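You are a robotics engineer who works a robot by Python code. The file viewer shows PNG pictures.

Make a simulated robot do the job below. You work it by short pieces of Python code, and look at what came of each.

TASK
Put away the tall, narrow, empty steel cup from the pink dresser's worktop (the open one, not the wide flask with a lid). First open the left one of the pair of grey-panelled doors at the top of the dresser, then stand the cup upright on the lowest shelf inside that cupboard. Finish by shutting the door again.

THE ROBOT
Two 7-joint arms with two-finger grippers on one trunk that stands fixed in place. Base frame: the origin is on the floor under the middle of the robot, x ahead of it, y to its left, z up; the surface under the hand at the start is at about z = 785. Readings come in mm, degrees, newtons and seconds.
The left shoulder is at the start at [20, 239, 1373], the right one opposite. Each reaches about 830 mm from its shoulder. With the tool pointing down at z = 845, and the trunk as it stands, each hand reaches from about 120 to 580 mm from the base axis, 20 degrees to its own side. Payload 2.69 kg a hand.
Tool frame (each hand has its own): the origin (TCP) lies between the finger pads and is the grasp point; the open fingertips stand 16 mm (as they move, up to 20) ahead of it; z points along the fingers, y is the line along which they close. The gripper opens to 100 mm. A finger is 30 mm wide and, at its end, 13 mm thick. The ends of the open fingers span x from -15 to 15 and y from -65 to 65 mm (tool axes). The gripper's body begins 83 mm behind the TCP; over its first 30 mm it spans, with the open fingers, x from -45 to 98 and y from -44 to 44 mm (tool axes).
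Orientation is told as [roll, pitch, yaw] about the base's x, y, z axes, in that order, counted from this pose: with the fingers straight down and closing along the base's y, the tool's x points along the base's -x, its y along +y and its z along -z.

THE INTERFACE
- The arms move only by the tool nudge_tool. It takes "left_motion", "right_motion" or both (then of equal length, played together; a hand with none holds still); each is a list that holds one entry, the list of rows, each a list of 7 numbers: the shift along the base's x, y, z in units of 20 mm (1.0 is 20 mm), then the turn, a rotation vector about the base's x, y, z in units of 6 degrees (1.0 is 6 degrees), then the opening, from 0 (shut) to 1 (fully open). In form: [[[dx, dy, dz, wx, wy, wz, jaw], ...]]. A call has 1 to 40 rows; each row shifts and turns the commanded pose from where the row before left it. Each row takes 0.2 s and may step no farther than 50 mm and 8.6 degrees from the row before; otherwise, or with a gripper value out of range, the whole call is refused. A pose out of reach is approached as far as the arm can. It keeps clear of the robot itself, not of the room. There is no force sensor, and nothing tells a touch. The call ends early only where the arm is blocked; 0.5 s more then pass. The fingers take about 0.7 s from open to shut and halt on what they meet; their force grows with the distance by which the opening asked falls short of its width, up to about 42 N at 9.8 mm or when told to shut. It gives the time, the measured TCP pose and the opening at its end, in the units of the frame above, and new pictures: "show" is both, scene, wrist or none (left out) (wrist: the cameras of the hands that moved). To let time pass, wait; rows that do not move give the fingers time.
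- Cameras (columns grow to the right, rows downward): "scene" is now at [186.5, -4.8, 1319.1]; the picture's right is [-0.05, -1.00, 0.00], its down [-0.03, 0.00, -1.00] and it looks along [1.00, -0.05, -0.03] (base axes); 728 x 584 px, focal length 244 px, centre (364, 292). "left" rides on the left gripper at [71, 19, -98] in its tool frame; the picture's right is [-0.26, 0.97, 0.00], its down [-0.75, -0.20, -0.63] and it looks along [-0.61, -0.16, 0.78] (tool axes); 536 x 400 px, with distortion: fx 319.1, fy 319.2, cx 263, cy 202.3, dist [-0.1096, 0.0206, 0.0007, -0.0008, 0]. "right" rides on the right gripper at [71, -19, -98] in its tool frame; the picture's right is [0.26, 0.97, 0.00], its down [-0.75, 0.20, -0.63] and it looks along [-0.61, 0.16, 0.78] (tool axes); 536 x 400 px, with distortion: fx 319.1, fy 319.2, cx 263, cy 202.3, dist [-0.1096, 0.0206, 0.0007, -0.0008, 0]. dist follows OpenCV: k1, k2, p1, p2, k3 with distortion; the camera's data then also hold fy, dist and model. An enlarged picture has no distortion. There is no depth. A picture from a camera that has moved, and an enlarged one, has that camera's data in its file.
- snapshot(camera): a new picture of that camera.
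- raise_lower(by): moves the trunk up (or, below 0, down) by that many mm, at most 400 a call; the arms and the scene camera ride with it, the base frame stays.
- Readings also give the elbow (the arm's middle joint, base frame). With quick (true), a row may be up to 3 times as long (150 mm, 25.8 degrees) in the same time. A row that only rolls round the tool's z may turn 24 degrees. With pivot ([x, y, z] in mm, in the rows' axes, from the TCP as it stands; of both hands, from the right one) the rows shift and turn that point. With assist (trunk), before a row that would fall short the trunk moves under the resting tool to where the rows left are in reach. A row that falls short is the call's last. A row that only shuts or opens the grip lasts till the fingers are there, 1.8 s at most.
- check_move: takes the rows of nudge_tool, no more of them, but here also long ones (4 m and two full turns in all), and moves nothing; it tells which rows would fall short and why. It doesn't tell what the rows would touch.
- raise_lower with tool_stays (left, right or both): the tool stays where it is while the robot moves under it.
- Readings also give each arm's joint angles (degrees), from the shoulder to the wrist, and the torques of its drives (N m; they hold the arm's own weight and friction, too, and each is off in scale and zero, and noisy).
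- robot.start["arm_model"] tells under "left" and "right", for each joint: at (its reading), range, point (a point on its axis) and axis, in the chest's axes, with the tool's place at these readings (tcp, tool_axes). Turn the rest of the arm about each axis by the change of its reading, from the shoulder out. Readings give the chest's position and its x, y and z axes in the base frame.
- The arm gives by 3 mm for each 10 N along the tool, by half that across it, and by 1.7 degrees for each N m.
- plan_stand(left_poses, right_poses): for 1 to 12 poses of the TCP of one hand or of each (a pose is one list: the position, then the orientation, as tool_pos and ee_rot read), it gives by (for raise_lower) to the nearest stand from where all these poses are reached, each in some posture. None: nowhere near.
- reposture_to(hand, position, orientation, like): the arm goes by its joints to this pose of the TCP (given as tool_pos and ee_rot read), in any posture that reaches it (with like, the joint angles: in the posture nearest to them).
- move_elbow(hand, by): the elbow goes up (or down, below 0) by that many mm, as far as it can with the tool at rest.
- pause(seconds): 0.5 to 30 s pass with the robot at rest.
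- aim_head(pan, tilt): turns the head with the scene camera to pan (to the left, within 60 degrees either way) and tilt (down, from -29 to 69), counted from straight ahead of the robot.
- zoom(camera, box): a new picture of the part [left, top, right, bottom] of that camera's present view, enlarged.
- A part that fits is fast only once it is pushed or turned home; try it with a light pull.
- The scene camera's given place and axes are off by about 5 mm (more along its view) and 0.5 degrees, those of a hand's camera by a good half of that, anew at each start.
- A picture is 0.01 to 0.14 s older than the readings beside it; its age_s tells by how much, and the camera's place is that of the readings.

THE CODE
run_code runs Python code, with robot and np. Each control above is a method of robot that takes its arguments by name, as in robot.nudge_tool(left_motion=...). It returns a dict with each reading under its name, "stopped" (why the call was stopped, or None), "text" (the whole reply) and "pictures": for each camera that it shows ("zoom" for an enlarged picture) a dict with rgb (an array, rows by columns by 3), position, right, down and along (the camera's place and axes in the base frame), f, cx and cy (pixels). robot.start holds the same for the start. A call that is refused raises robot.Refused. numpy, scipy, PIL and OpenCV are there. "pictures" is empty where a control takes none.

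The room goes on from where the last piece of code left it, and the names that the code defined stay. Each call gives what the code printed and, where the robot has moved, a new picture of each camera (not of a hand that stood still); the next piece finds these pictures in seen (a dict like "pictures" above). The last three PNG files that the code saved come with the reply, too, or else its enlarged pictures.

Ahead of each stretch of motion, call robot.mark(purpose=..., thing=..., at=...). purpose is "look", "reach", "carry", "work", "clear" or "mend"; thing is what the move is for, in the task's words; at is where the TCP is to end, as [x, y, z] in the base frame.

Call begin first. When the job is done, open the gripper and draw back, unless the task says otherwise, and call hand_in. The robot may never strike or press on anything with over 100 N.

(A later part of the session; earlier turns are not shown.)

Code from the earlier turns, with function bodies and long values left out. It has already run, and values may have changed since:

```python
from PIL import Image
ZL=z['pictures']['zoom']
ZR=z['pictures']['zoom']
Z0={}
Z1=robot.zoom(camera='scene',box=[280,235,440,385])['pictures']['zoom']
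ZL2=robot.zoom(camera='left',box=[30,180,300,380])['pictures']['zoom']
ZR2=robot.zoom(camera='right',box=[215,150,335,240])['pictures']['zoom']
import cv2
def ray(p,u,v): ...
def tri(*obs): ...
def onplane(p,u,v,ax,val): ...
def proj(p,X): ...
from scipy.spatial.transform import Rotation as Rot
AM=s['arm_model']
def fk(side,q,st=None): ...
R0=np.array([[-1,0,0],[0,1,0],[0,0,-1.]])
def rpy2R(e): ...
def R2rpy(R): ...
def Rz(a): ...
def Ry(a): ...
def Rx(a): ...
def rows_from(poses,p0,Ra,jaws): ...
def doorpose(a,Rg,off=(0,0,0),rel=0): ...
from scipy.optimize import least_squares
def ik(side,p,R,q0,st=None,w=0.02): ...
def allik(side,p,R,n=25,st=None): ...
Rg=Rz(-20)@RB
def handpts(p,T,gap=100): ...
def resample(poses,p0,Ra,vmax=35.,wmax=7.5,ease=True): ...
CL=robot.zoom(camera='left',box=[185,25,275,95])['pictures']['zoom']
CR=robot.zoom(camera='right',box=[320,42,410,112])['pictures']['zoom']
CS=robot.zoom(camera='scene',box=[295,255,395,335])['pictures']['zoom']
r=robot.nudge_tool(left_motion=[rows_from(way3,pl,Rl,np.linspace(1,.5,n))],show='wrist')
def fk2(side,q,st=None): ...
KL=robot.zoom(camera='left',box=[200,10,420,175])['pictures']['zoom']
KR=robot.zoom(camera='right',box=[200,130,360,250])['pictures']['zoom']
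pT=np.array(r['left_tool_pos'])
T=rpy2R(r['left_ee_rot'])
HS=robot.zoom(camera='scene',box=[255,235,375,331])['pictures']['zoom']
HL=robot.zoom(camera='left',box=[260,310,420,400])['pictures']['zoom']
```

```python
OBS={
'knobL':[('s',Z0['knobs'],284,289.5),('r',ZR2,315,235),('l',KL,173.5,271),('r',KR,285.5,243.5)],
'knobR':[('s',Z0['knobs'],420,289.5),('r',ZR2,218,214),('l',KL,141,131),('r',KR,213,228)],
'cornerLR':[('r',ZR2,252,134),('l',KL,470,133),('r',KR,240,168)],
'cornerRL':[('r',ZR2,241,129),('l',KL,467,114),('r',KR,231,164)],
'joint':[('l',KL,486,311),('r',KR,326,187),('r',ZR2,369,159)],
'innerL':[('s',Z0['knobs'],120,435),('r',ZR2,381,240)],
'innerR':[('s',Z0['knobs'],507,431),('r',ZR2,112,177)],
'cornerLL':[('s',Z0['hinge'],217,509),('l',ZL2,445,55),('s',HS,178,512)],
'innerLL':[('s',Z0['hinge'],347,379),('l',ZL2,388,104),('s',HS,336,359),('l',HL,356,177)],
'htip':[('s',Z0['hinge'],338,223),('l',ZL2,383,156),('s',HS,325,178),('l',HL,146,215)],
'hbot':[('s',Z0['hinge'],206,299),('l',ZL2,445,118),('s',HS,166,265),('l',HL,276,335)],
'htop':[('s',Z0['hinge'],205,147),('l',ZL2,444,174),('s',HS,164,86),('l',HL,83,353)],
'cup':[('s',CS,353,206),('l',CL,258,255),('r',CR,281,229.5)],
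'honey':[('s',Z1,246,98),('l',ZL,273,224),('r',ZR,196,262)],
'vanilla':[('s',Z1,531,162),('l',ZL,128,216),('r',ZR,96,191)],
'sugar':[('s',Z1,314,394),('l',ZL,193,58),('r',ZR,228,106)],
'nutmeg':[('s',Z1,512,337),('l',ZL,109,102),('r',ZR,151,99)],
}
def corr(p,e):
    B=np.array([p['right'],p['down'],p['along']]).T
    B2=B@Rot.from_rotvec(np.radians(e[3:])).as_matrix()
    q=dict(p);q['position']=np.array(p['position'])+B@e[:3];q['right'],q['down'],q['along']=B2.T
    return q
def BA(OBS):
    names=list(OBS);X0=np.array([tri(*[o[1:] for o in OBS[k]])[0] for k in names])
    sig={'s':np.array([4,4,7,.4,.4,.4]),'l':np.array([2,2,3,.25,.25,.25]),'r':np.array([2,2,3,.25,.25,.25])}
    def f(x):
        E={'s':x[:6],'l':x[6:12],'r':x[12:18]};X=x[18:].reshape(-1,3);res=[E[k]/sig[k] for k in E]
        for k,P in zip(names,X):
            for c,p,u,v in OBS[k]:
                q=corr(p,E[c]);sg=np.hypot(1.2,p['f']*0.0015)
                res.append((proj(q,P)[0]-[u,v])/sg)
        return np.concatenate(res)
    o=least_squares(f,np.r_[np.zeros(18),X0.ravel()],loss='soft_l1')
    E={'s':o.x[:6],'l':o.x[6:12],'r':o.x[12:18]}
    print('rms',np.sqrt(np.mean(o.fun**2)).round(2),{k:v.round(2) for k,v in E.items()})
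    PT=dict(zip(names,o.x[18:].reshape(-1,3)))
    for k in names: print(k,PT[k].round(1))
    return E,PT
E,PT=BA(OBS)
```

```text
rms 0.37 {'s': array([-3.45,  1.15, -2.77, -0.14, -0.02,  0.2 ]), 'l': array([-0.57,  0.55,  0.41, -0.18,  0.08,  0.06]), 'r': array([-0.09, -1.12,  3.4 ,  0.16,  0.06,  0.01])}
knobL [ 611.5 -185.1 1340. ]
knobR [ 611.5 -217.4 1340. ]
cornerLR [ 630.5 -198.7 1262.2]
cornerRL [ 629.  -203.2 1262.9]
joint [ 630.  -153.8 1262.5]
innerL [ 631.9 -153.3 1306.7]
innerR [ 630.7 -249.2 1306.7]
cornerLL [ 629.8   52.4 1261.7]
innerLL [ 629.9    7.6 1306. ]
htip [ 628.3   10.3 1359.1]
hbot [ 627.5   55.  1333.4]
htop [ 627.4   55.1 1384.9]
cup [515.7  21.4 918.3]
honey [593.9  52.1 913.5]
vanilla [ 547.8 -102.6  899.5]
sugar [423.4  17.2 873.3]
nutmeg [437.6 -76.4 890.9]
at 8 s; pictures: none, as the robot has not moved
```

```python
def cur(side): return np.array(r[side+'_tool_pos']),rpy2R(r[side+'_ee_rot'])
def brief(r):
    for k in('time','stopped','left_tool_pos','left_ee_rot','left_finger_gap','left_joint angles','left_joint torques','left_elbow','right_tool_pos','right_ee_rot','right_finger_gap','right_joint angles','right_joint torques','right_elbow','chest position'): print(k,r.get(k))
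p0,Ra=cur('left')
K=np.array([606.5,-183.2,1340.]);H=np.array([627.4,55,0])
ps=[(p0+(K-p0)*t,Rg) for t in(.3,.62,.87,1)]
r=robot.nudge_tool(left_motion=[rows_from(ps,p0,Ra,[.46,.42,.4,.4])],show='wrist')
brief(r)
a=robot.zoom(camera='right',box=[235,160,345,242])['pictures']['zoom']
b=robot.zoom(camera='left',box=[160,80,380,245])['pictures']['zoom']
```

```text
time 9.9
stopped None
left_tool_pos [604.3, -182.2, 1339.1]
left_ee_rot [-90.0, 0.0, 70.2]
left_finger_gap 39.8
left_joint angles [101.6, -7.2, 71.7, 81.2, 5.9, 66.0, 19.2]
left_joint torques [17.74, 1.61, 6.98, -2.92, -0.92, 0.31, 0.2]
left_elbow [329.3, 169.4, 1427.1]
right_tool_pos [418.1, -271.2, 1591.8]
right_ee_rot [-0.1, 0.1, 0.2]
right_finger_gap 99.9
right_joint angles [164.0, 18.9, 30.2, 59.9, -26.5, -111.9, 15.4]
right_joint torques [11.14, -3.96, 1.52, -7.85, 0.01, -0.06, -0.07]
right_elbow [130.5, -328.9, 1662.5]
chest position [23.2, -0.5, 1372.2]
at 10 s; pictures: scene, left, 031_zoom.png, 032_zoom.png
```

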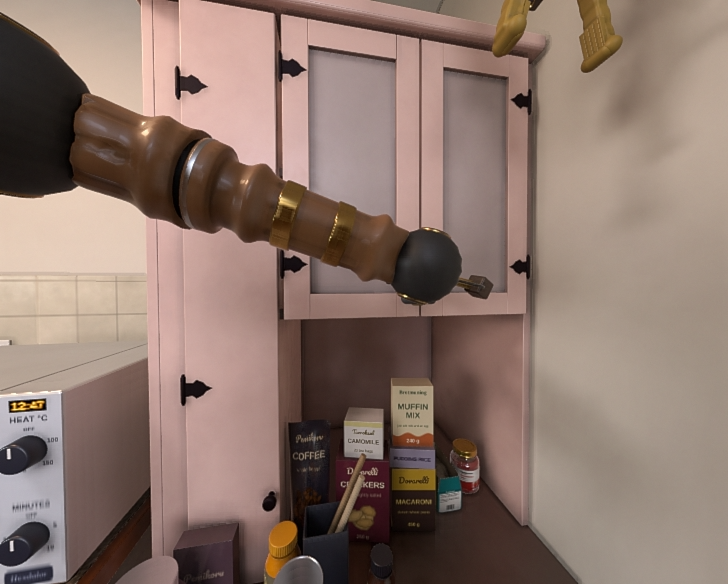

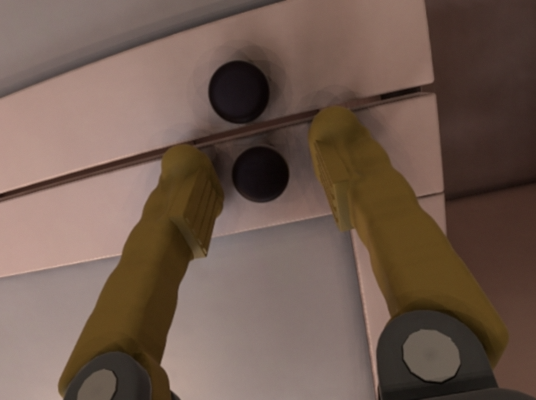

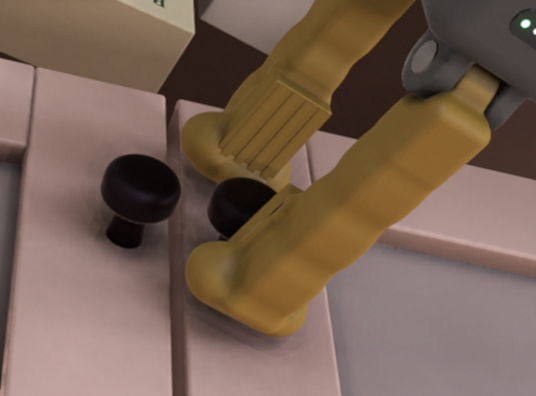

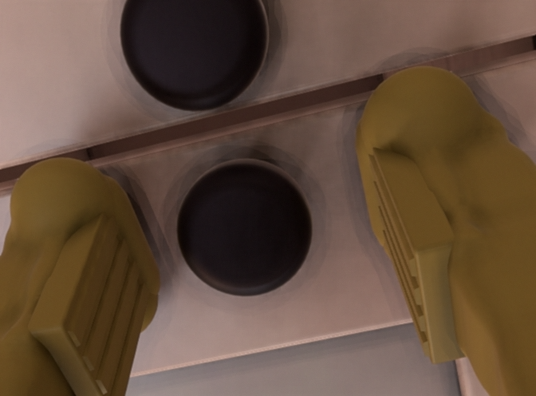

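```python
r=robot.nudge_tool(left_motion=[[[1.5/20,-0.5/20,0.7/20,0,0,0,.25],[0,0,0,0,0,0,0]]])
print(r['left_finger_gap'],r['left_tool_pos'],r['left_joint torques'])
if 17<r['left_finger_gap']<25:
    K,RK=cur('left')
    def dp(a): return H+Rz(-a)@(K-H),Rz(-a)@RK
    robot.mark(purpose='work',thing='left grey-panelled door',at=dp(90)[0].round().tolist())
    an=[1.5,4.5,9,14,19,23,25]
    r=robot.nudge_tool(left_motion=[rows_from([dp(a) for a in an],K,RK,[0]*len(an))],show='both')
    brief(r);print(dp(25)[0])
    a=robot.zoom(camera='left',box=[160,80,380,245])['pictures']['zoom']
    b=robot.snapshot(camera='right')['pictures']['right'];Image.fromarray(b['rgb']).save('r.png')
    Image.fromarray(a['rgb']).save('a.png')
```

```text
17.6 [607.4, -183.5, 1340.5] [17.4, 0.75, 6.55, -1.97, -0.6, 0.3, 0.18]
time 12.5
stopped None
left_tool_pos [507.0, -149.4, 1339.5]
left_ee_rot [-89.9, 0.1, 45.0]
left_finger_gap 17.6
left_joint angles [104.4, 11.9, 70.8, 110.6, -8.6, 52.9, 25.0]
left_joint torques [18.2, 2.33, 8.87, -2.62, -0.83, 1.04, 0.19]
left_elbow [334.1, 280.3, 1442.6]
right_tool_pos [418.3, -270.2, 1589.9]
right_ee_rot [-0.1, 0.1, 0.2]
right_finger_gap 99.9
right_joint angles [164.0, 18.9, 30.2, 59.8, -26.5, -111.9, 15.4]
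right_joint torques [11.75, -4.22, 1.48, -7.66, -0.05, -0.05, -0.07]
right_elbow [130.5, -328.9, 1662.5]
chest position [23.2, -1.0, 1372.8]
[ 508.47938883 -152.70204197 1340.5       ]
at 12 s; pictures: scene, left, r.png, a.png
```

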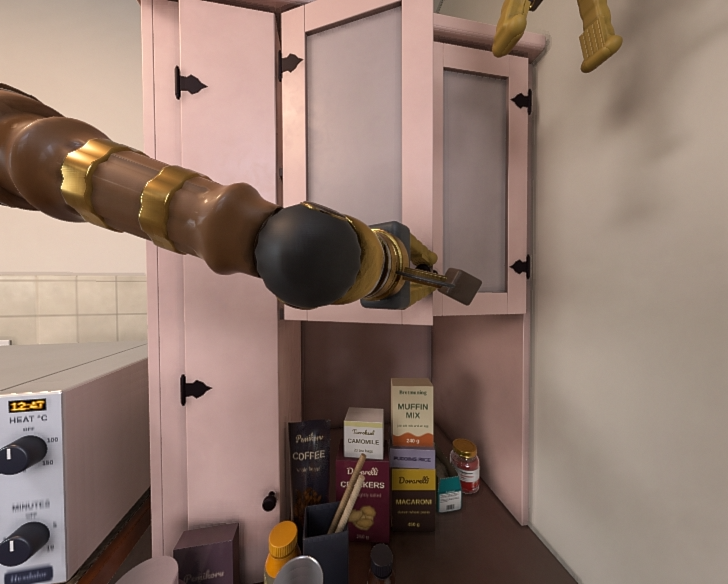

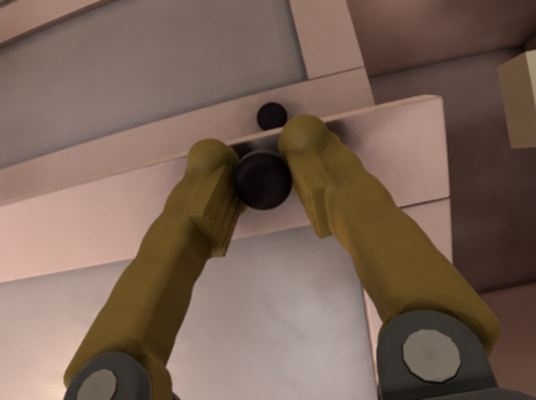

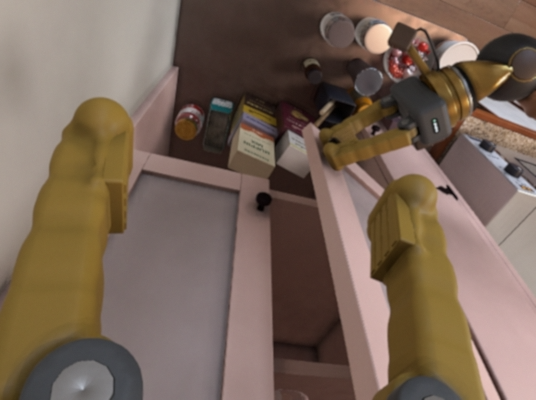

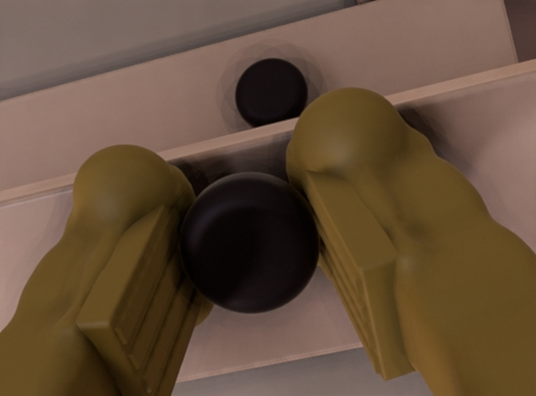

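```python
an=[28,34,41,48,55,62,69,76,82,86,88]
rows=rows_from([dp(a) for a in an],*dp(25),[0]*len(an))
print(robot.check_move(left_motion=[rows])['text'])
r=robot.nudge_tool(left_motion=[rows],show='both')
brief(r);print(dp(88)[0])
b=robot.snapshot(camera='right')['pictures']['right'];Image.fromarray(b['rgb']).save('r.png')
a=robot.zoom(camera='scene',box=[220,80,500,340])['pictures']['zoom'];Image.fromarray(a['rgb']).save('a.png')
IS,IR=a,b
```

```text
every row is in reach
time 15.1
stopped None
left_tool_pos [390.4, 68.9, 1339.5]
left_ee_rot [-89.8, 0.0, -17.6]
left_finger_gap 17.6
left_joint angles [61.6, 50.8, 122.6, 108.9, -24.0, -57.7, 16.6]
left_joint torques [16.53, 1.88, 8.46, 3.46, 2.04, -0.76, 0.21]
left_elbow [227.9, 473.4, 1282.8]
right_tool_pos [421.6, -271.2, 1591.5]
right_ee_rot [-0.1, 0.1, 0.2]
right_finger_gap 99.9
right_joint angles [164.0, 18.9, 30.2, 59.9, -26.5, -111.9, 15.4]
right_joint torques [11.69, -4.73, 1.46, -7.75, 0.0, -0.08, -0.07]
right_elbow [130.5, -328.9, 1662.5]
chest position [24.9, 1.2, 1373.4]
[ 388.34729782   66.66428658 1340.5       ]
at 15 s; pictures: scene, left, r.png, a.png
```

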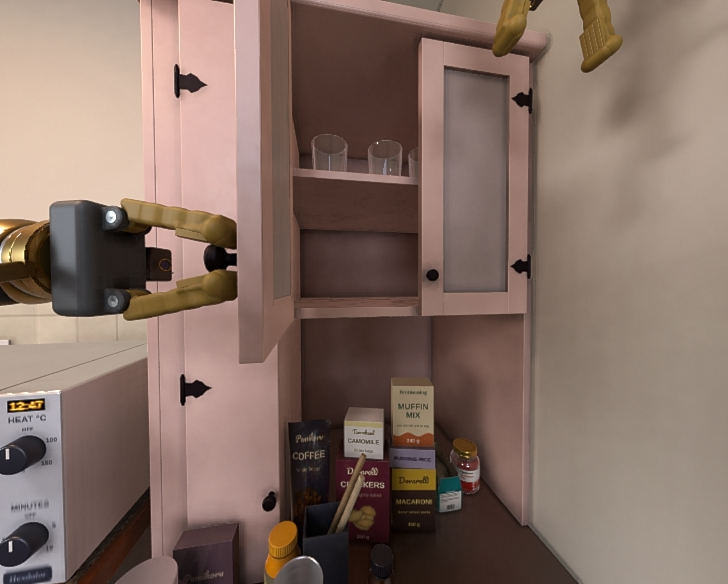

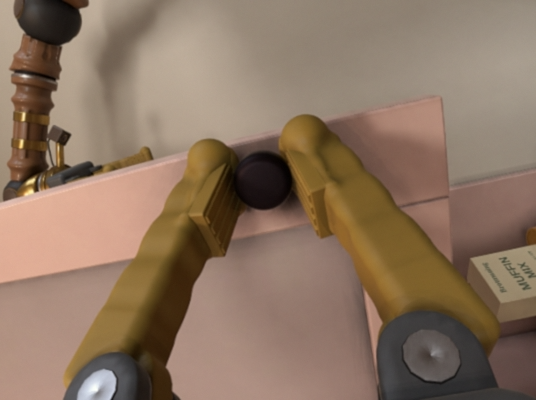

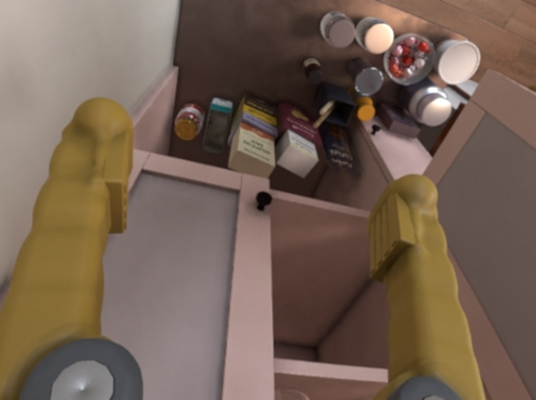

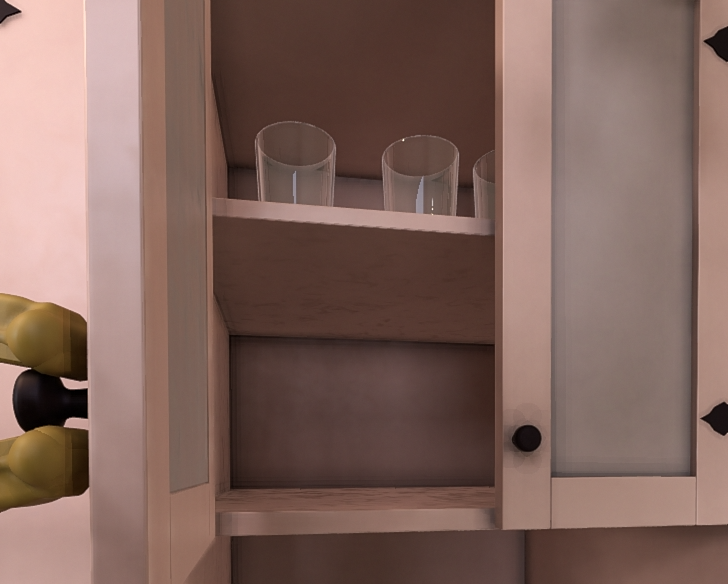

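```python
IR2=robot.zoom(camera='right',box=[250,170,430,400])['pictures']['zoom']
cS=corr(IS,E['s']);cR=corr(IR,E['r'])
for nm,uv in (('floor front top L',(218,512)),('floor front top R',(495,508)),('floor front bottom L',(218,536)),('shelf front bottom L',(214,215)),('shelf front top L',(214,198)),('shelf front bottom R',(495,235))):
    print(nm,onplane(cS,*uv,0,651))
print('floor back-left',tri((cS,231,489),(cR,318,347)))
print('floor front',onplane(cR,272,197,2,1279),onplane(cR,360,216,2,1279))
print('shelf front',onplane(cR,276,372,2,1524),onplane(cR,380,380,2,1524))
# cup model overlay
def circ(c,rad,n=60):
    t=np.linspace(0,2*np.pi,n);return np.array(c)+rad*np.stack([np.cos(t),np.sin(t),0*t],1)
def overlay(p,curves,col=(0,255,0)):
    im=np.ascontiguousarray(p['rgb']).copy()
    for c in curves:
        cv2.polylines(im,[(proj(p,c)*16).round().astype(np.int32)],False,col,1,cv2.LINE_AA,4)
    return im
cup=PT['cup']
cur_=[circ(cup,32.5),circ([cup[0],cup[1],785],25)]
ims=[overlay(corr(p,E[c]),cur_) for p,c in((CL,'l'),(CR,'r'))]
Image.fromarray((np.hstack(ims).astype(float)/255).__pow__(.6).__mul__(255).astype(np.uint8)).resize((1608,594)).save('o.png')
Image.fromarray(overlay(corr(CS,E['s']),cur_)).save('o2.png')
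Image.fromarray(IR2['rgb']).save('o3.png')
```

```text
floor front top L [ 651.    36.2 1279.1]
floor front top R [ 651.  -205.1 1279. ]
floor front bottom L [ 651.    36.4 1259.2]
shelf front bottom L [ 651.    37.9 1521.5]
shelf front top L [ 651.    37.8 1535.2]
shelf front bottom R [ 651.  -203.9 1522.5]
floor back-left (array([1103.4,   64.2, 1279.6]), [2.2, 2.2])
floor front [ 652.1 -193.7 1279. ] [ 652.   -36.5 1279. ]
shelf front [ 724.5 -172.9 1524. ] [ 720.8  -33.5 1524. ]
at 15 s; pictures: o.png, o2.png, o3.png
```

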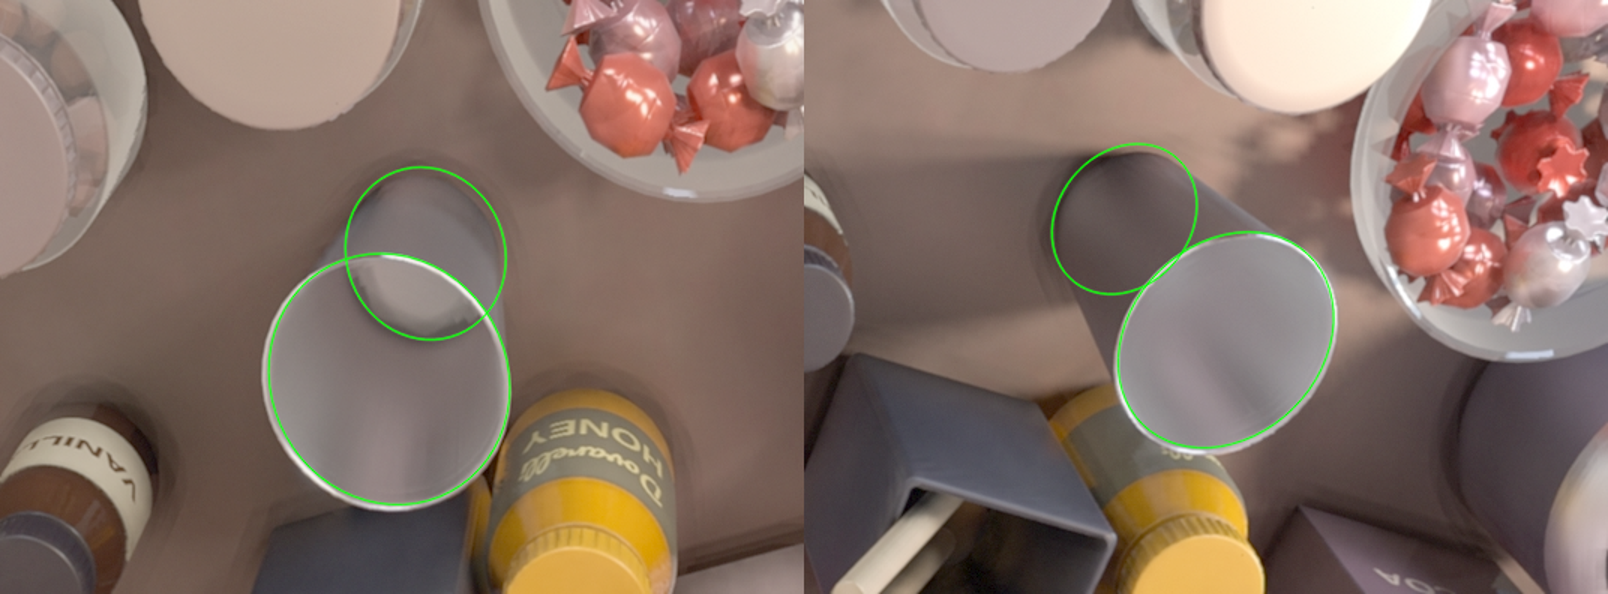

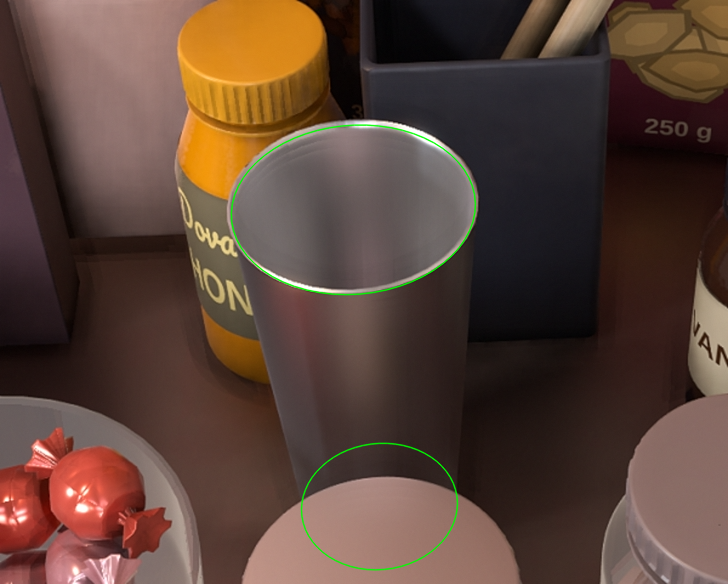

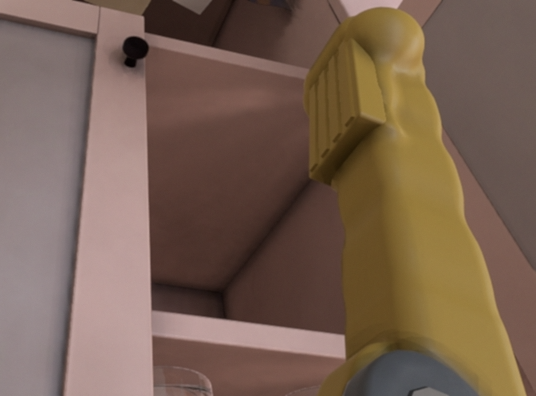

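```python
cR2=corr(IR2,E['r'])
def line_x(p1,uv1,p2,uv2):
    # horizontal edge along y: intersect in the xz plane
    o1,d1=ray(p1,*uv1);o2,d2=ray(p2,*uv2)
    t=np.linalg.solve(np.array([[d1[0],-d2[0]],[d1[2],-d2[2]]]),(o2-o1)[[0,2]]);return (o1+t[0]*d1).round(1)
print('upper shelf front bottom',line_x(cS,(355,225),cR2,(250,322)),'top',line_x(cS,(355,209),cR2,(250,347)))
print('lowest shelf front',line_x(cS,(355,510),cR2,(230,57)))
print('holder corners',tri((corr(CS,E['s']),607,59),(corr(CR,E['r']),69,320)),tri((corr(CS,E['s']),363,66),(corr(CR,E['r']),206,358)),tri((corr(CS,E['s']),596,336),(corr(CR,E['r']),33,238)))
def Rside(pitch,yaw): return Rz(yaw)@Ry(-(90-pitch))@R0
print(Rside(30,0).round(2))
for nm,p,R in(('grasp',np.array([516,21,895.]),Rside(30,3)),('pre-in',np.array([570,-85,1391.]),Rside(30,10)),('place',np.array([715,-85,1379.]),Rside(30,5))):
    print(nm)
    for q in allik('right',p,R,16,r):
        pts=fk2('right',q,r)[2];print('  ',q.round(),'elbow',pts[3].round(),'wrist',pts[5].round())
```

```text
upper shelf front bottom [ 672.4  -81.1 1531.4] top [ 674.4  -81.4 1546.4]
lowest shelf front [ 644.5  -76.9 1279.6]
holder corners (array([584. , -53.5, 909.1]), [0.1, 0.1]) (array([584.1,  19. , 909.5]), [0.4, 0.4]) (array([583.6, -53.7, 786.2]), [1.0, 1.0])
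[[-0.5   0.    0.87]
 [ 0.    1.    0.  ]
 [-0.87  0.   -0.5 ]]
grasp
   [ 10.  -6. 138.  74. 131. -45.  64.] elbow [ 121. -185. 1055.] wrist [339.  12. 997.]
   [  14.   -1.  129.   74.  -45.   50. -109.] elbow [ 144. -207. 1058.] wrist [339.  12. 997.]
   [ 34.   7.  97.  74. -28.  63. -87.] elbow [ 230. -248. 1099.] wrist [339.  12. 997.]
   [ 42.   7.  84.  74. 160. -67. 102.] elbow [ 263. -248. 1125.] wrist [339.  12. 997.]
   [ 56.   3.  62.  74.  -6.  71. -62.] elbow [ 308. -228. 1174.] wrist [339.  12. 997.]
   [ 59.   1.  57.  74.  -3.  71. -58.] elbow [ 316. -219. 1187.] wrist [339.  12. 997.]
   [ 62.  -1.  53.  74.   0.  71. -54.] elbow [ 322. -210. 1197.] wrist [339.  12. 997.]
   [ 65.  -3.  47.  74.   4.  71. -50.] elbow [ 329. -198. 1211.] wrist [339.  12. 998.]
pre-in
   [ -65.  145.  -95.  113. -126.  -71.   78.] elbow [ 303. -400. 1480.] wrist [ 395. -116. 1493.]
   [ 117.   35.   82.  113. -125.  -69.   79.] elbow [ 299. -399. 1489.] wrist [ 395. -116. 1493.]
   [ -62.  145.  -99.  113. -125.  -69.   79.] elbow [ 298. -399. 1492.] wrist [ 395. -116. 1493.]
   [ -57.  146. -105.  113. -123.  -65.   82.] elbow [ 290. -395. 1511.] wrist [ 395. -116. 1493.]
   [123.  34.  75. 113.  57.  64. -98.] elbow [ 288. -395. 1514.] wrist [ 395. -116. 1493.]
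   [131.  32.  66. 113.  59.  59. -93.] elbow [ 274. -385. 1543.] wrist [ 395. -116. 1493.]
   [138.  28.  57. 113.  61.  52. -88.] elbow [ 257. -369. 1574.] wrist [ 395. -116. 1493.]
   [141.  26.  53. 113.  61.  49. -86.] elbow [ 250. -360. 1587.] wrist [ 395. -116. 1493.]
   [ 151.   17.   40.  113. -118.  -36.  103.] elbow [ 219. -316. 1629.] wrist [ 395. -116. 1493.]
place
   [  98.   21.   98.   77. -133.  -66.   57.] elbow [ 355. -327. 1414.] wrist [ 538. -100. 1481.]
   [ 105.   21.   88.   77. -128.  -61.   62.] elbow [ 348. -328. 1443.] wrist [ 538. -100. 1481.]
   [ 105.   22.   88.   77.   52.   60. -118.] elbow [ 348. -328. 1444.] wrist [ 538. -101. 1481.]
   [ 114.   20.   72.   77.   60.   53. -111.] elbow [ 336. -321. 1485.] wrist [ 538. -101. 1481.]
   [ 116.   19.   69.   77.   62.   51. -110.] elbow [ 333. -318. 1495.] wrist [ 538. -101. 1481.]
   [ 121.   17.   60.   77.   66.   46. -107.] elbow [ 325. -308. 1516.] wrist [ 538. -101. 1481.]
   [141. -23.  -5.  77.  59.  -7. -38.] elbow [ 256. -114. 1580.] wrist [ 538. -101. 1482.]
   [137.  -0.  25.  77.  89.  20. -97.] elbow [ 285. -222. 1585.] wrist [ 538. -101. 1481.]
   [142. -18.   1.  77.   3.  -4.  12.] elbow [ 261. -137. 1587.] wrist [ 538. -100. 1482.]
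   [141. -11.  11.  77. -69.  -9.  75.] elbow [ 269. -172. 1592.] wrist [ 538. -100. 1481.]
at 15 s; pictures: none, as the robot has not moved
```

```python
Gp=np.array([516.5,21.3,893.]);GR=Rside(30,2)
Ppre=Gp+np.array([-75,-3,62.])
qsR=np.array(r['right_joint angles']);pr,Rr=cur('right')
qp,e=ik('right',Ppre,GR,np.array([56,3,62,74,-6,71,-62.]),r);print(qp.round(),e,fk2('right',qsR,r)[0],pr)
def show(qlist):
    for q in qlist:
        p,T,pts,_=fk2('right',q,r);h=handpts(p,T)
        print(q.round(),p.round(),T[:,2].round(2),'elb',pts[3].round(),'wr',pts[5].round(),'maxx',h[:,0].max().round(),'y',h[:,1].min().round(),h[:,1].max().round(),'z',h[:,2].min().round(),h[:,2].max().round())
show([qsR+(qp-qsR)*t for t in np.linspace(0,1,13)])
```

```text
[ 59.   7.  63.  98.  -5.  90. -64.] 0.004040377265889022 [ 418.46560391 -269.2740274  1590.37601175] [ 421.6 -271.2 1591.5]
[ 164.   19.   30.   60.  -26. -112.   15.] [ 418. -269. 1590.] [ 0.01 -0.   -1.  ] elb [ 158. -328. 1656.] wr [ 416. -269. 1795.] maxx 463.0 y -334.0 -204.0 z 1570.0 1721.0
[155.  18.  33.  63. -25. -95.   9.] [ 495. -221. 1524.] [ 0.1   0.1  -0.99] elb [ 201. -322. 1638.] wr [ 475. -241. 1727.] maxx 539.0 y -295.0 -152.0 z 1497.0 1661.0
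[146.  17.  36.  66. -23. -78.   2.] [ 554. -167. 1453.] [ 0.17  0.23 -0.96] elb [ 241. -315. 1613.] wr [ 519. -213. 1650.] maxx 597.0 y -268.0 -98.0 z 1421.0 1596.0
[138.  16.  38.  69. -21. -61.  -4.] [ 595. -111. 1384.] [ 0.22  0.36 -0.9 ] elb [ 277. -309. 1583.] wr [ 549. -186. 1569.] maxx 644.0 y -234.0 -43.0 z 1346.0 1527.0
[129.  15.  41.  73. -19. -44. -11.] [ 620.  -57. 1317.] [ 0.28  0.5  -0.82] elb [ 308. -303. 1547.] wr [ 563. -159. 1486.] maxx 675.0 y -195.0 9.0 z 1276.0 1458.0
[120.  14.  44.  76. -18. -28. -18.] [ 631.   -9. 1256.] [ 0.34  0.6  -0.72] elb [ 333. -296. 1506.] wr [ 561. -133. 1404.] maxx 690.0 y -154.0 55.0 z 1213.0 1391.0
[111.  13.  46.  79. -16. -11. -24.] [ 632.   29. 1201.] [ 0.42  0.67 -0.61] elb [ 352. -290. 1463.] wr [ 546. -107. 1326.] maxx 692.0 y -115.0 92.0 z 1157.0 1327.0
[103.  12.  49.  82. -14.   6. -31.] [ 623.   57. 1150.] [ 0.52  0.68 -0.52] elb [ 364. -284. 1416.] wr [ 517.  -84. 1256.] maxx 683.0 y -80.0 119.0 z 1101.0 1266.0
[ 94.  11.  52.  85. -12.  23. -38.] [ 606.   71. 1103.] [ 0.62  0.65 -0.44] elb [ 368. -278. 1369.] wr [ 478.  -61. 1194.] maxx 664.0 y -53.0 135.0 z 1044.0 1212.0
[ 85.  10.  55.  88. -11.  40. -44.] [ 580.   73. 1060.] [ 0.73  0.55 -0.4 ] elb [ 366. -271. 1321.] wr [ 431.  -40. 1142.] maxx 634.0 y -35.0 139.0 z 996.0 1163.0
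[ 76.   9.  57.  92.  -9.  57. -51.] [ 545.   64. 1019.] [ 0.82  0.41 -0.41] elb [ 356. -265. 1273.] wr [ 378.  -21. 1102.] maxx 591.0 y -31.0 132.0 z 956.0 1121.0
[ 67.   8.  60.  95.  -7.  74. -57.] [499.  45. 983.] [ 0.87  0.23 -0.44] elb [ 339. -259. 1228.] wr [ 321.   -3. 1074.] maxx 535.0 y -30.0 113.0 z 927.0 1086.0
[ 59.   7.  63.  98.  -5.  90. -64.] [442.  18. 955.] [ 0.87  0.03 -0.5 ] elb [ 316. -253. 1186.] wr [ 264.   12. 1057.] maxx 469.0 y -46.0 84.0 z 912.0 1059.0
at 15 s; pictures: none, as the robot has not moved
```

```python
Ppre=Gp+np.array([-30,-2,62.])
qp,e=ik('right',Ppre,GR,np.array([62,3,58,85,-5,78,-60.]),r);print(qp.round(),e)
lo,hi=np.array(AM['right']['range']).T
N=16;ts=np.linspace(0,1,N+1)
def qpath(x):
    A=x.reshape(3,7)
    return [qsR+(qp-qsR)*t+sum(A[k]*np.sin((k+1)*np.pi*t) for k in range(3)) for t in ts]
def cost(x):
    Q=qpath(x);res=[];P=[];Ts=[]
    for q in Q:
        p,T,pts,_=fk2('right',q,r);h=handpts(p,T);P.append(p);Ts.append(T)
        h=np.vstack([h,pts[5]+[0,40,0]])
        res+=list(np.maximum(0,h[:,0]-565))
        res+=list(np.maximum(0,np.minimum(h[:,1]+35,h[:,2]-1195)))
        res+=[max(0,-365-pts[3][1]),max(0,290-pts[5][0])]
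        res+=list(np.maximum(0,q-hi+2))+list(np.maximum(0,lo+2-q))
    P=np.array(P);Q=np.array(Q)
    res+=list(np.diff(P,axis=0).ravel()*.25)+list(np.diff(P,2,axis=0).ravel()*.5)+list(np.diff(Q,axis=0).ravel()*.6)
    for a,b in zip(Ts[:-1],Ts[1:]): res+=list(Rot.from_matrix(b@a.T).as_rotvec(degrees=True)*1.5)
    return np.array(res)
o=least_squares(cost,np.zeros(21),max_nfev=25)
Q=qpath(o.x);show(Q)
d0=pr-fk2('right',qsR,r)[0]
ps=[(fk2('right',q,r)[0]+d0*(1-t),fk2('right',q,r)[1]) for q,t in zip(Q[1:],ts[1:])];ps[-1]=(Ppre,GR)
wayR=resample(ps,pr,Rr,vmax=40)
rest=[(Gp,GR),(Gp+[0,0,110],GR),(np.array([545,-75,1130.]),Rside(30,5)),(np.array([585,-80,1395.]),Rside(30,5)),(np.array([715,-85,1395.]),Rside(30,5)),(np.array([715,-85,1380.]),Rside(30,5))]
print(len(wayR),robot.check_move(right_motion=[rows_from(wayR+rest,pr,Rr,[1]*(len(wayR)+len(rest)))])['text'])
```

```text
[ 64.   6.  60.  91.  -0.  83. -62.] 0.0014933545332451018
[ 164.   19.   30.   60.  -26. -112.   15.] [ 418. -269. 1590.] [ 0.01 -0.   -1.  ] elb [ 158. -328. 1656.] wr [ 416. -269. 1795.] maxx 463.0 y -334.0 -204.0 z 1570.0 1721.0
[165.  18.  26.  69. -23. -99.  14.] [ 443. -251. 1551.] [ 0.07  0.03 -1.  ] elb [ 154. -325. 1659.] wr [ 429. -257. 1755.] maxx 484.0 y -316.0 -185.0 z 1528.0 1685.0
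[166.  17.  21.  77. -19. -87.  13.] [ 461. -234. 1508.] [ 0.12  0.07 -0.99] elb [ 152. -320. 1661.] wr [ 438. -247. 1712.] maxx 499.0 y -298.0 -167.0 z 1483.0 1645.0
[166.  15.  18.  85. -15. -74.  11.] [ 476. -216. 1465.] [ 0.16  0.1  -0.98] elb [ 152. -310. 1663.] wr [ 442. -237. 1666.] maxx 510.0 y -279.0 -149.0 z 1437.0 1604.0
[165.  12.  14.  93. -10. -61.   9.] [ 487. -198. 1420.] [ 0.22  0.14 -0.97] elb [ 156. -297. 1665.] wr [ 443. -226. 1618.] maxx 517.0 y -266.0 -130.0 z 1390.0 1561.0
[164.   9.  12. 100.  -6. -48.   5.] [ 497. -181. 1375.] [ 0.28  0.17 -0.95] elb [ 165. -281. 1664.] wr [ 441. -215. 1569.] maxx 525.0 y -253.0 -113.0 z 1342.0 1517.0
[161.   6.  11. 106.  -1. -34.   1.] [ 507. -164. 1329.] [ 0.34  0.19 -0.92] elb [ 181. -266. 1659.] wr [ 437. -203. 1517.] maxx 536.0 y -239.0 -95.0 z 1295.0 1471.0
[156.   4.  12. 111.   4. -20.  -4.] [ 515. -146. 1283.] [ 0.41  0.22 -0.88] elb [ 204. -254. 1649.] wr [ 431. -191. 1464.] maxx 548.0 y -224.0 -77.0 z 1248.0 1425.0
[150.   3.  14. 115.   9.  -5.  -9.] [ 522. -127. 1237.] [ 0.48  0.24 -0.84] elb [ 234. -249. 1630.] wr [ 423. -177. 1410.] maxx 556.0 y -208.0 -58.0 z 1201.0 1377.0
[142.   4.  17. 117.  14.  10. -16.] [ 526. -109. 1193.] [ 0.55  0.26 -0.8 ] elb [ 268. -250. 1602.] wr [ 413. -162. 1356.] maxx 562.0 y -190.0 -40.0 z 1156.0 1330.0
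[133.   5.  22. 118.  18.  24. -22.] [ 526.  -90. 1150.] [ 0.61  0.26 -0.75] elb [ 303. -257. 1563.] wr [ 402. -144. 1304.] maxx 563.0 y -171.0 -22.0 z 1115.0 1284.0
[122.   7.  28. 117.  20.  37. -29.] [ 525.  -73. 1111.] [ 0.66  0.24 -0.71] elb [ 334. -265. 1514.] wr [ 389. -123. 1256.] maxx 561.0 y -150.0 -5.0 z 1076.0 1241.0
[111.   9.  34. 114.  20.  49. -36.] [ 522.  -56. 1075.] [ 0.71  0.22 -0.67] elb [ 356. -272. 1456.] wr [ 376. -100. 1212.] maxx 557.0 y -128.0 12.0 z 1041.0 1201.0
[ 99.  10.  41. 110.  18.  60. -43.] [ 518.  -37. 1041.] [ 0.75  0.19 -0.63] elb [ 368. -273. 1394.] wr [ 364.  -75. 1171.] maxx 553.0 y -105.0 31.0 z 1010.0 1163.0
[ 87.   9.  47. 104.  13.  69. -49.] [ 513.  -16. 1011.] [ 0.8   0.15 -0.59] elb [ 367. -268. 1331.] wr [ 349.  -47. 1131.] maxx 546.0 y -80.0 52.0 z 977.0 1127.0
[ 76.   8.  54.  98.   7.  76. -55.] [503.   5. 983.] [ 0.84  0.1  -0.54] elb [ 355. -258. 1269.] wr [ 331.  -16. 1093.] maxx 534.0 y -58.0 72.0 z 943.0 1092.0
[ 64.   6.  60.  91.  -0.  83. -62.] [487.  19. 955.] [ 0.87  0.03 -0.5 ] elb [ 331. -243. 1210.] wr [ 309.   13. 1057.] maxx 514.0 y -45.0 85.0 z 912.0 1059.0
20 every row is in reach
at 15 s; pictures: scene
```

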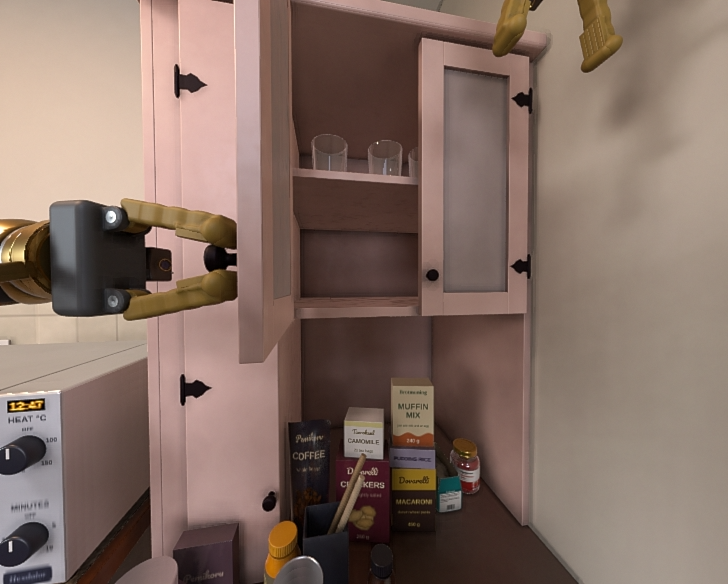

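```python
def elbow_min_y(pts):
    S,El,W=pts[1],pts[3],pts[5];u=(W-S)/np.linalg.norm(W-S);c=S+u*((El-S)@u);rad=np.linalg.norm(El-c)
    return c[1]-rad*np.sqrt(1-u[1]**2)
def cost2(x):
    res=[]
    for q in qpath(x):
        res.append(2*max(0,-392-elbow_min_y(fk2('right',q,r)[2])))
    return np.r_[cost(x),res]
o=least_squares(cost2,o.x,max_nfev=25)
Q=qpath(o.x);show(Q);print([round(elbow_min_y(fk2('right',q,r)[2])) for q in Q])
ps=[(fk2('right',q,r)[0]+d0*(1-t),fk2('right',q,r)[1]) for q,t in zip(Q[1:],ts[1:])];ps[-1]=(Ppre,GR)
wayR=resample(ps,pr,Rr,vmax=40)
print(len(wayR),robot.check_move(right_motion=[rows_from(wayR+rest,pr,Rr,[1]*(len(wayR)+len(rest)))])['text'])
```

```text
[ 164.   19.   30.   60.  -26. -112.   15.] [ 418. -269. 1590.] [ 0.01 -0.   -1.  ] elb [ 158. -328. 1656.] wr [ 416. -269. 1795.] maxx 463.0 y -334.0 -204.0 z 1570.0 1721.0
[ 164.   16.   25.   67.  -22. -100.   14.] [ 447. -243. 1551.] [ 0.06  0.   -1.  ] elb [ 160. -312. 1660.] wr [ 435. -243. 1756.] maxx 488.0 y -308.0 -177.0 z 1530.0 1683.0
[164.  11.  20.  74. -17. -89.  13.] [ 469. -218. 1509.] [ 0.09  0.01 -1.  ] elb [ 163. -291. 1663.] wr [ 449. -220. 1713.] maxx 508.0 y -284.0 -153.0 z 1488.0 1643.0
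[163.   6.  16.  80. -12. -77.  12.] [ 486. -194. 1466.] [ 0.14  0.01 -0.99] elb [ 167. -265. 1665.] wr [ 458. -196. 1669.] maxx 521.0 y -260.0 -128.0 z 1444.0 1600.0
[163.   0.  12.  87.  -6. -66.  11.] [ 498. -171. 1420.] [ 0.18  0.   -0.98] elb [ 171. -233. 1665.] wr [ 461. -171. 1622.] maxx 529.0 y -237.0 -105.0 z 1397.0 1556.0
[161.  -6.   9.  93.  -0. -54.   8.] [ 508. -150. 1373.] [ 0.24 -0.   -0.97] elb [ 178. -199. 1660.] wr [ 459. -150. 1572.] maxx 534.0 y -216.0 -84.0 z 1349.0 1510.0
[159. -11.   8.  99.   6. -41.   6.] [ 517. -132. 1324.] [ 0.31  0.01 -0.95] elb [ 188. -170. 1649.] wr [ 455. -133. 1519.] maxx 541.0 y -197.0 -66.0 z 1300.0 1462.0
[155. -15.   8. 104.  13. -27.   2.] [ 526. -115. 1275.] [ 0.38  0.03 -0.92] elb [ 204. -150. 1635.] wr [ 448. -122. 1464.] maxx 552.0 y -181.0 -49.0 z 1250.0 1412.0
[150. -16.  10. 108.  19. -13.  -4.] [ 532. -100. 1227.] [ 0.46  0.07 -0.89] elb [ 227. -144. 1618.] wr [ 439. -114. 1409.] maxx 561.0 y -165.0 -33.0 z 1200.0 1364.0
[143. -14.  13. 111.  23.   3. -10.] [ 535.  -86. 1180.] [ 0.53  0.11 -0.84] elb [ 258. -152. 1596.] wr [ 427. -109. 1353.] maxx 565.0 y -150.0 -18.0 z 1152.0 1317.0
[134. -10.  18. 112.  27.  18. -17.] [ 533.  -72. 1138.] [ 0.59  0.14 -0.79] elb [ 293. -172. 1566.] wr [ 413. -102. 1301.] maxx 565.0 y -139.0 -4.0 z 1107.0 1272.0
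[124.  -5.  23. 112.  28.  33. -24.] [ 530.  -59. 1099.] [ 0.64  0.16 -0.75] elb [ 327. -198. 1523.] wr [ 398.  -91. 1253.] maxx 562.0 y -126.0 9.0 z 1068.0 1230.0
[113.   0.  30. 110.  27.  46. -32.] [ 525.  -46. 1065.] [ 0.69  0.16 -0.7 ] elb [ 354. -223. 1469.] wr [ 383.  -78. 1209.] maxx 558.0 y -112.0 22.0 z 1034.0 1192.0
[101.   4.  37. 107.  23.  58. -40.] [ 520.  -30. 1034.] [ 0.74  0.15 -0.65] elb [ 368. -242. 1406.] wr [ 368.  -60. 1168.] maxx 553.0 y -95.0 37.0 z 1004.0 1156.0
[ 89.   6.  45. 103.  17.  68. -47.] [ 513.  -11. 1006.] [ 0.79  0.13 -0.6 ] elb [ 370. -250. 1339.] wr [ 352.  -38. 1129.] maxx 546.0 y -74.0 56.0 z 975.0 1122.0
[ 77.   6.  53.  97.   9.  76. -54.] [502.   8. 980.] [ 0.83  0.1  -0.55] elb [ 357. -250. 1273.] wr [ 332.  -12. 1092.] maxx 533.0 y -55.0 75.0 z 942.0 1090.0
[ 64.   6.  60.  91.  -0.  83. -62.] [487.  19. 955.] [ 0.87  0.03 -0.5 ] elb [ 331. -243. 1210.] wr [ 309.   13. 1057.] maxx 514.0 y -45.0 85.0 z 912.0 1059.0
[-383, -386, -390, -392, -392, -391, -391, -392, -393, -392, -388, -380, -368, -350, -328, -301, -274]
20 every row is in reach
at 15 s; pictures: scene
```

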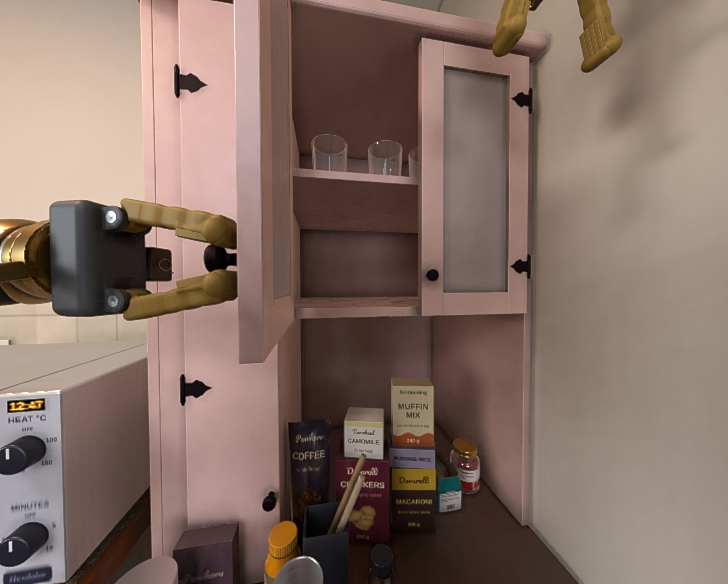

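```python
print(tri((ZL,152,286),(ZR,107,262)))
robot.mark(purpose='reach',thing='steel cup',at=Gp.round().tolist())
r=robot.nudge_tool(right_motion=[rows_from(wayR,pr,Rr,[1]*len(wayR))],show='wrist')
brief(r)
W1=r['pictures']['right']
r2=robot.aim_head(pan=0,tilt=35)
cupc=[circ(cup,33.3),circ([cup[0],cup[1],790],25)]
Image.fromarray(overlay(corr(W1,E['r']),cupc)).resize((1072,800)).save('o.png')
```

```text
(array([599.8, -80.7, 981.3]), [3.2, 3.2])
time 21.4
stopped None
left_tool_pos [390.3, 68.7, 1339.5]
left_ee_rot [-89.9, -0.1, -17.9]
left_finger_gap 17.6
left_joint angles [61.8, 50.6, 122.6, 108.7, -23.8, -57.8, 16.7]
left_joint torques [15.14, 0.88, 8.22, 3.61, 1.91, -0.62, 0.2]
left_elbow [224.5, 474.0, 1281.4]
right_tool_pos [482.6, 19.3, 955.4]
right_ee_rot [0.4, -60.1, 1.6]
right_finger_gap 99.9
right_joint angles [83.2, -13.0, 32.8, 90.6, 21.1, 77.9, -32.8]
right_joint torques [15.43, -0.86, 2.7, -1.64, -0.47, 0.78, -0.04]
right_elbow [324.2, -151.9, 1311.4]
chest position [25.1, 0.6, 1370.0]
at 23 s; pictures: scene, right, o.png
```

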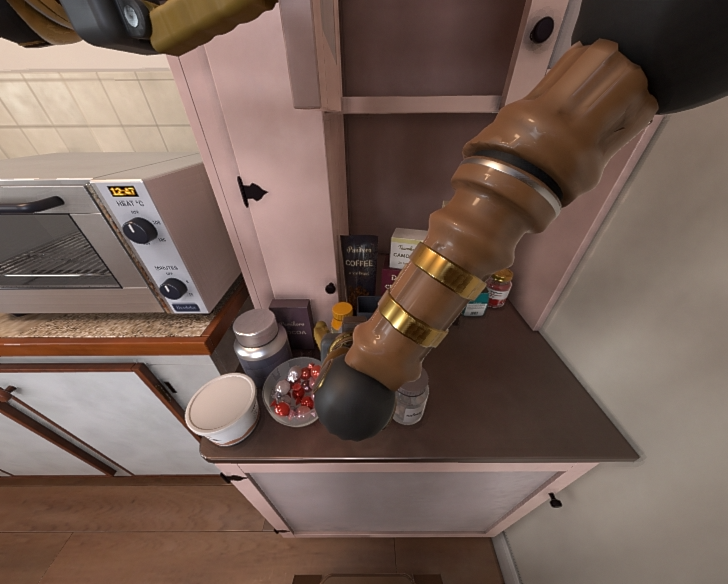

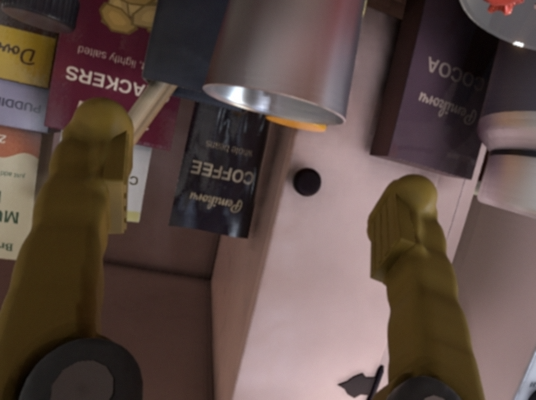

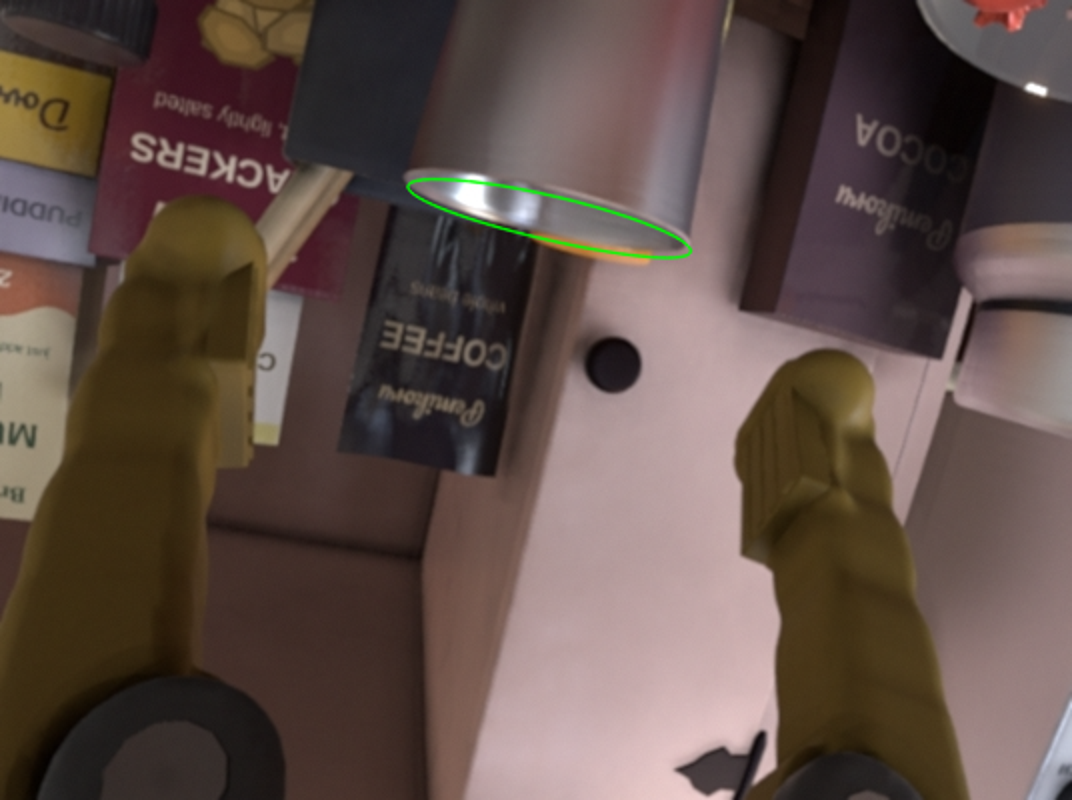

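```python
pr,Rr=cur('right')
Gp=np.array([516.5,21.3,893.]);GR=Rside(45,2)
h=handpts(Gp,GR);print(h.round())
Pl=np.array([718,-85,1279.5+(893-788)]);PR=Rside(45,5)
print(handpts(Pl+[0,0,14],PR).round())
rest=[(np.array([500,21,935.]),Rside(40,2)),(Gp,GR),(Gp+[0,0,130],GR),(np.array([545,-70,1130.]),PR),(np.array([575,-78,1270.]),PR),(np.array([590,-80,1398.]),PR),(Pl+[0,0,14],PR),(Pl,PR)]
print(robot.check_move(right_motion=[rows_from(rest,pr,Rr,[1]*len(rest))])['text'])
q=np.array(r['right_joint angles'])
for p,R in resample(rest,pr,Rr,vmax=50):
    q,e=ik('right',p,R,q,r);pts=fk2('right',q,r)[2];print(p.round(),q.round(),round(e,1),pts[3].round(),pts[5].round(),round(elbow_min_y(pts)))
```

```text
[[ 544.  -43.  889.]
 [ 539.   87.  889.]
 [ 522.  -44.  868.]
 [ 518.   86.  868.]
 [ 491.  -24.  984.]
 [ 458.  -25. 1017.]
 [ 488.   64.  984.]
 [ 455.   63. 1017.]
 [ 390.  -27.  882.]
 [ 357.  -28.  916.]
 [ 387.   61.  882.]
 [ 354.   60.  916.]]
[[ 748. -148. 1395.]
 [ 737.  -18. 1395.]
 [ 727. -149. 1374.]
 [ 716.  -20. 1374.]
 [ 695. -131. 1489.]
 [ 662. -134. 1522.]
 [ 687.  -44. 1489.]
 [ 654.  -46. 1522.]
 [ 594. -140. 1388.]
 [ 561. -143. 1421.]
 [ 587.  -52. 1388.]
 [ 554.  -55. 1421.]]
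every row is in reach
[489.  20. 948.] [ 84. -12.  34.  91.  24.  74. -35.] 0.0 [ 355. -155. 1306.] [ 318.   14. 1061.] -274
[501.  21. 932.] [ 84. -11.  35.  87.  29.  64. -40.] 0.0 [ 357. -161. 1306.] [ 345.   16. 1065.] -267
[516.  21. 898.] [ 80. -11.  35.  77.  32.  56. -45.] 0.0 [ 352. -160. 1284.] [ 372.   16. 1043.] -252
[516.  21. 945.] [ 88.  -9.  37.  86.  35.  58. -46.] 0.0 [ 361. -168. 1326.] [ 372.   16. 1090.] -265
[516.  21. 992.] [ 95.  -8.  40.  93.  39.  60. -47.] 0.0 [ 365. -177. 1366.] [ 372.   16. 1137.] -274
[ 520.   11. 1035.] [101.  -4.  42.  99.  41.  59. -49.] 0.0 [ 365. -193. 1404.] [ 375.    5. 1180.] -289
[ 529.  -19. 1070.] [108.   1.  42. 105.  41.  57. -51.] 0.0 [ 362. -226. 1438.] [ 384.  -28. 1215.] -322
[ 538.  -49. 1105.] [114.   7.  41. 110.  42.  53. -54.] 0.0 [ 352. -258. 1471.] [ 394.  -60. 1250.] -353
[ 548.  -71. 1144.] [120.  11.  40. 112.  45.  49. -59.] 0.0 [ 336. -282. 1502.] [ 404.  -83. 1289.] -374
[ 558.  -73. 1190.] [126.  12.  41. 112.  54.  46. -66.] 0.0 [ 318. -288. 1534.] [ 413.  -86. 1335.] -376
[ 568.  -76. 1236.] [132.  13.  42. 110.  64.  43. -75.] 0.0 [ 299. -294. 1559.] [ 423.  -89. 1381.] -376
[ 576.  -78. 1282.] [136.  15.  44. 107.  74.  43. -85.] 0.0 [ 282. -302. 1576.] [ 432.  -91. 1427.] -374
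[ 582.  -79. 1329.] [139.  17.  47. 103.  84.  45. -96.] 0.0 [ 268. -310. 1588.] [ 437.  -92. 1474.] -370
[ 587.  -80. 1375.] [ 141.   18.   50.   98.   92.   49. -106.] 0.0 [ 259. -316. 1595.] [ 443.  -92. 1520.] -363
[ 614.  -81. 1398.] [ 139.   17.   53.   90.   96.   51. -115.] 0.0 [ 269. -310. 1588.] [ 470.  -94. 1543.] -349
[ 661.  -83. 1398.] [ 133.   14.   54.   77.   99.   51. -124.] 0.0 [ 294. -294. 1565.] [ 517.  -95. 1543.] -325
[ 708.  -85. 1398.] [ 125.   10.   56.   61.  103.   52. -135.] 0.0 [ 319. -269. 1536.] [ 564.  -97. 1543.] -291
[ 718.  -85. 1384.] [ 123.    9.   56.   59.  102.   51. -135.] 0.0 [ 326. -265. 1526.] [ 574.  -98. 1529.] -287
at 23 s; pictures: scene
```

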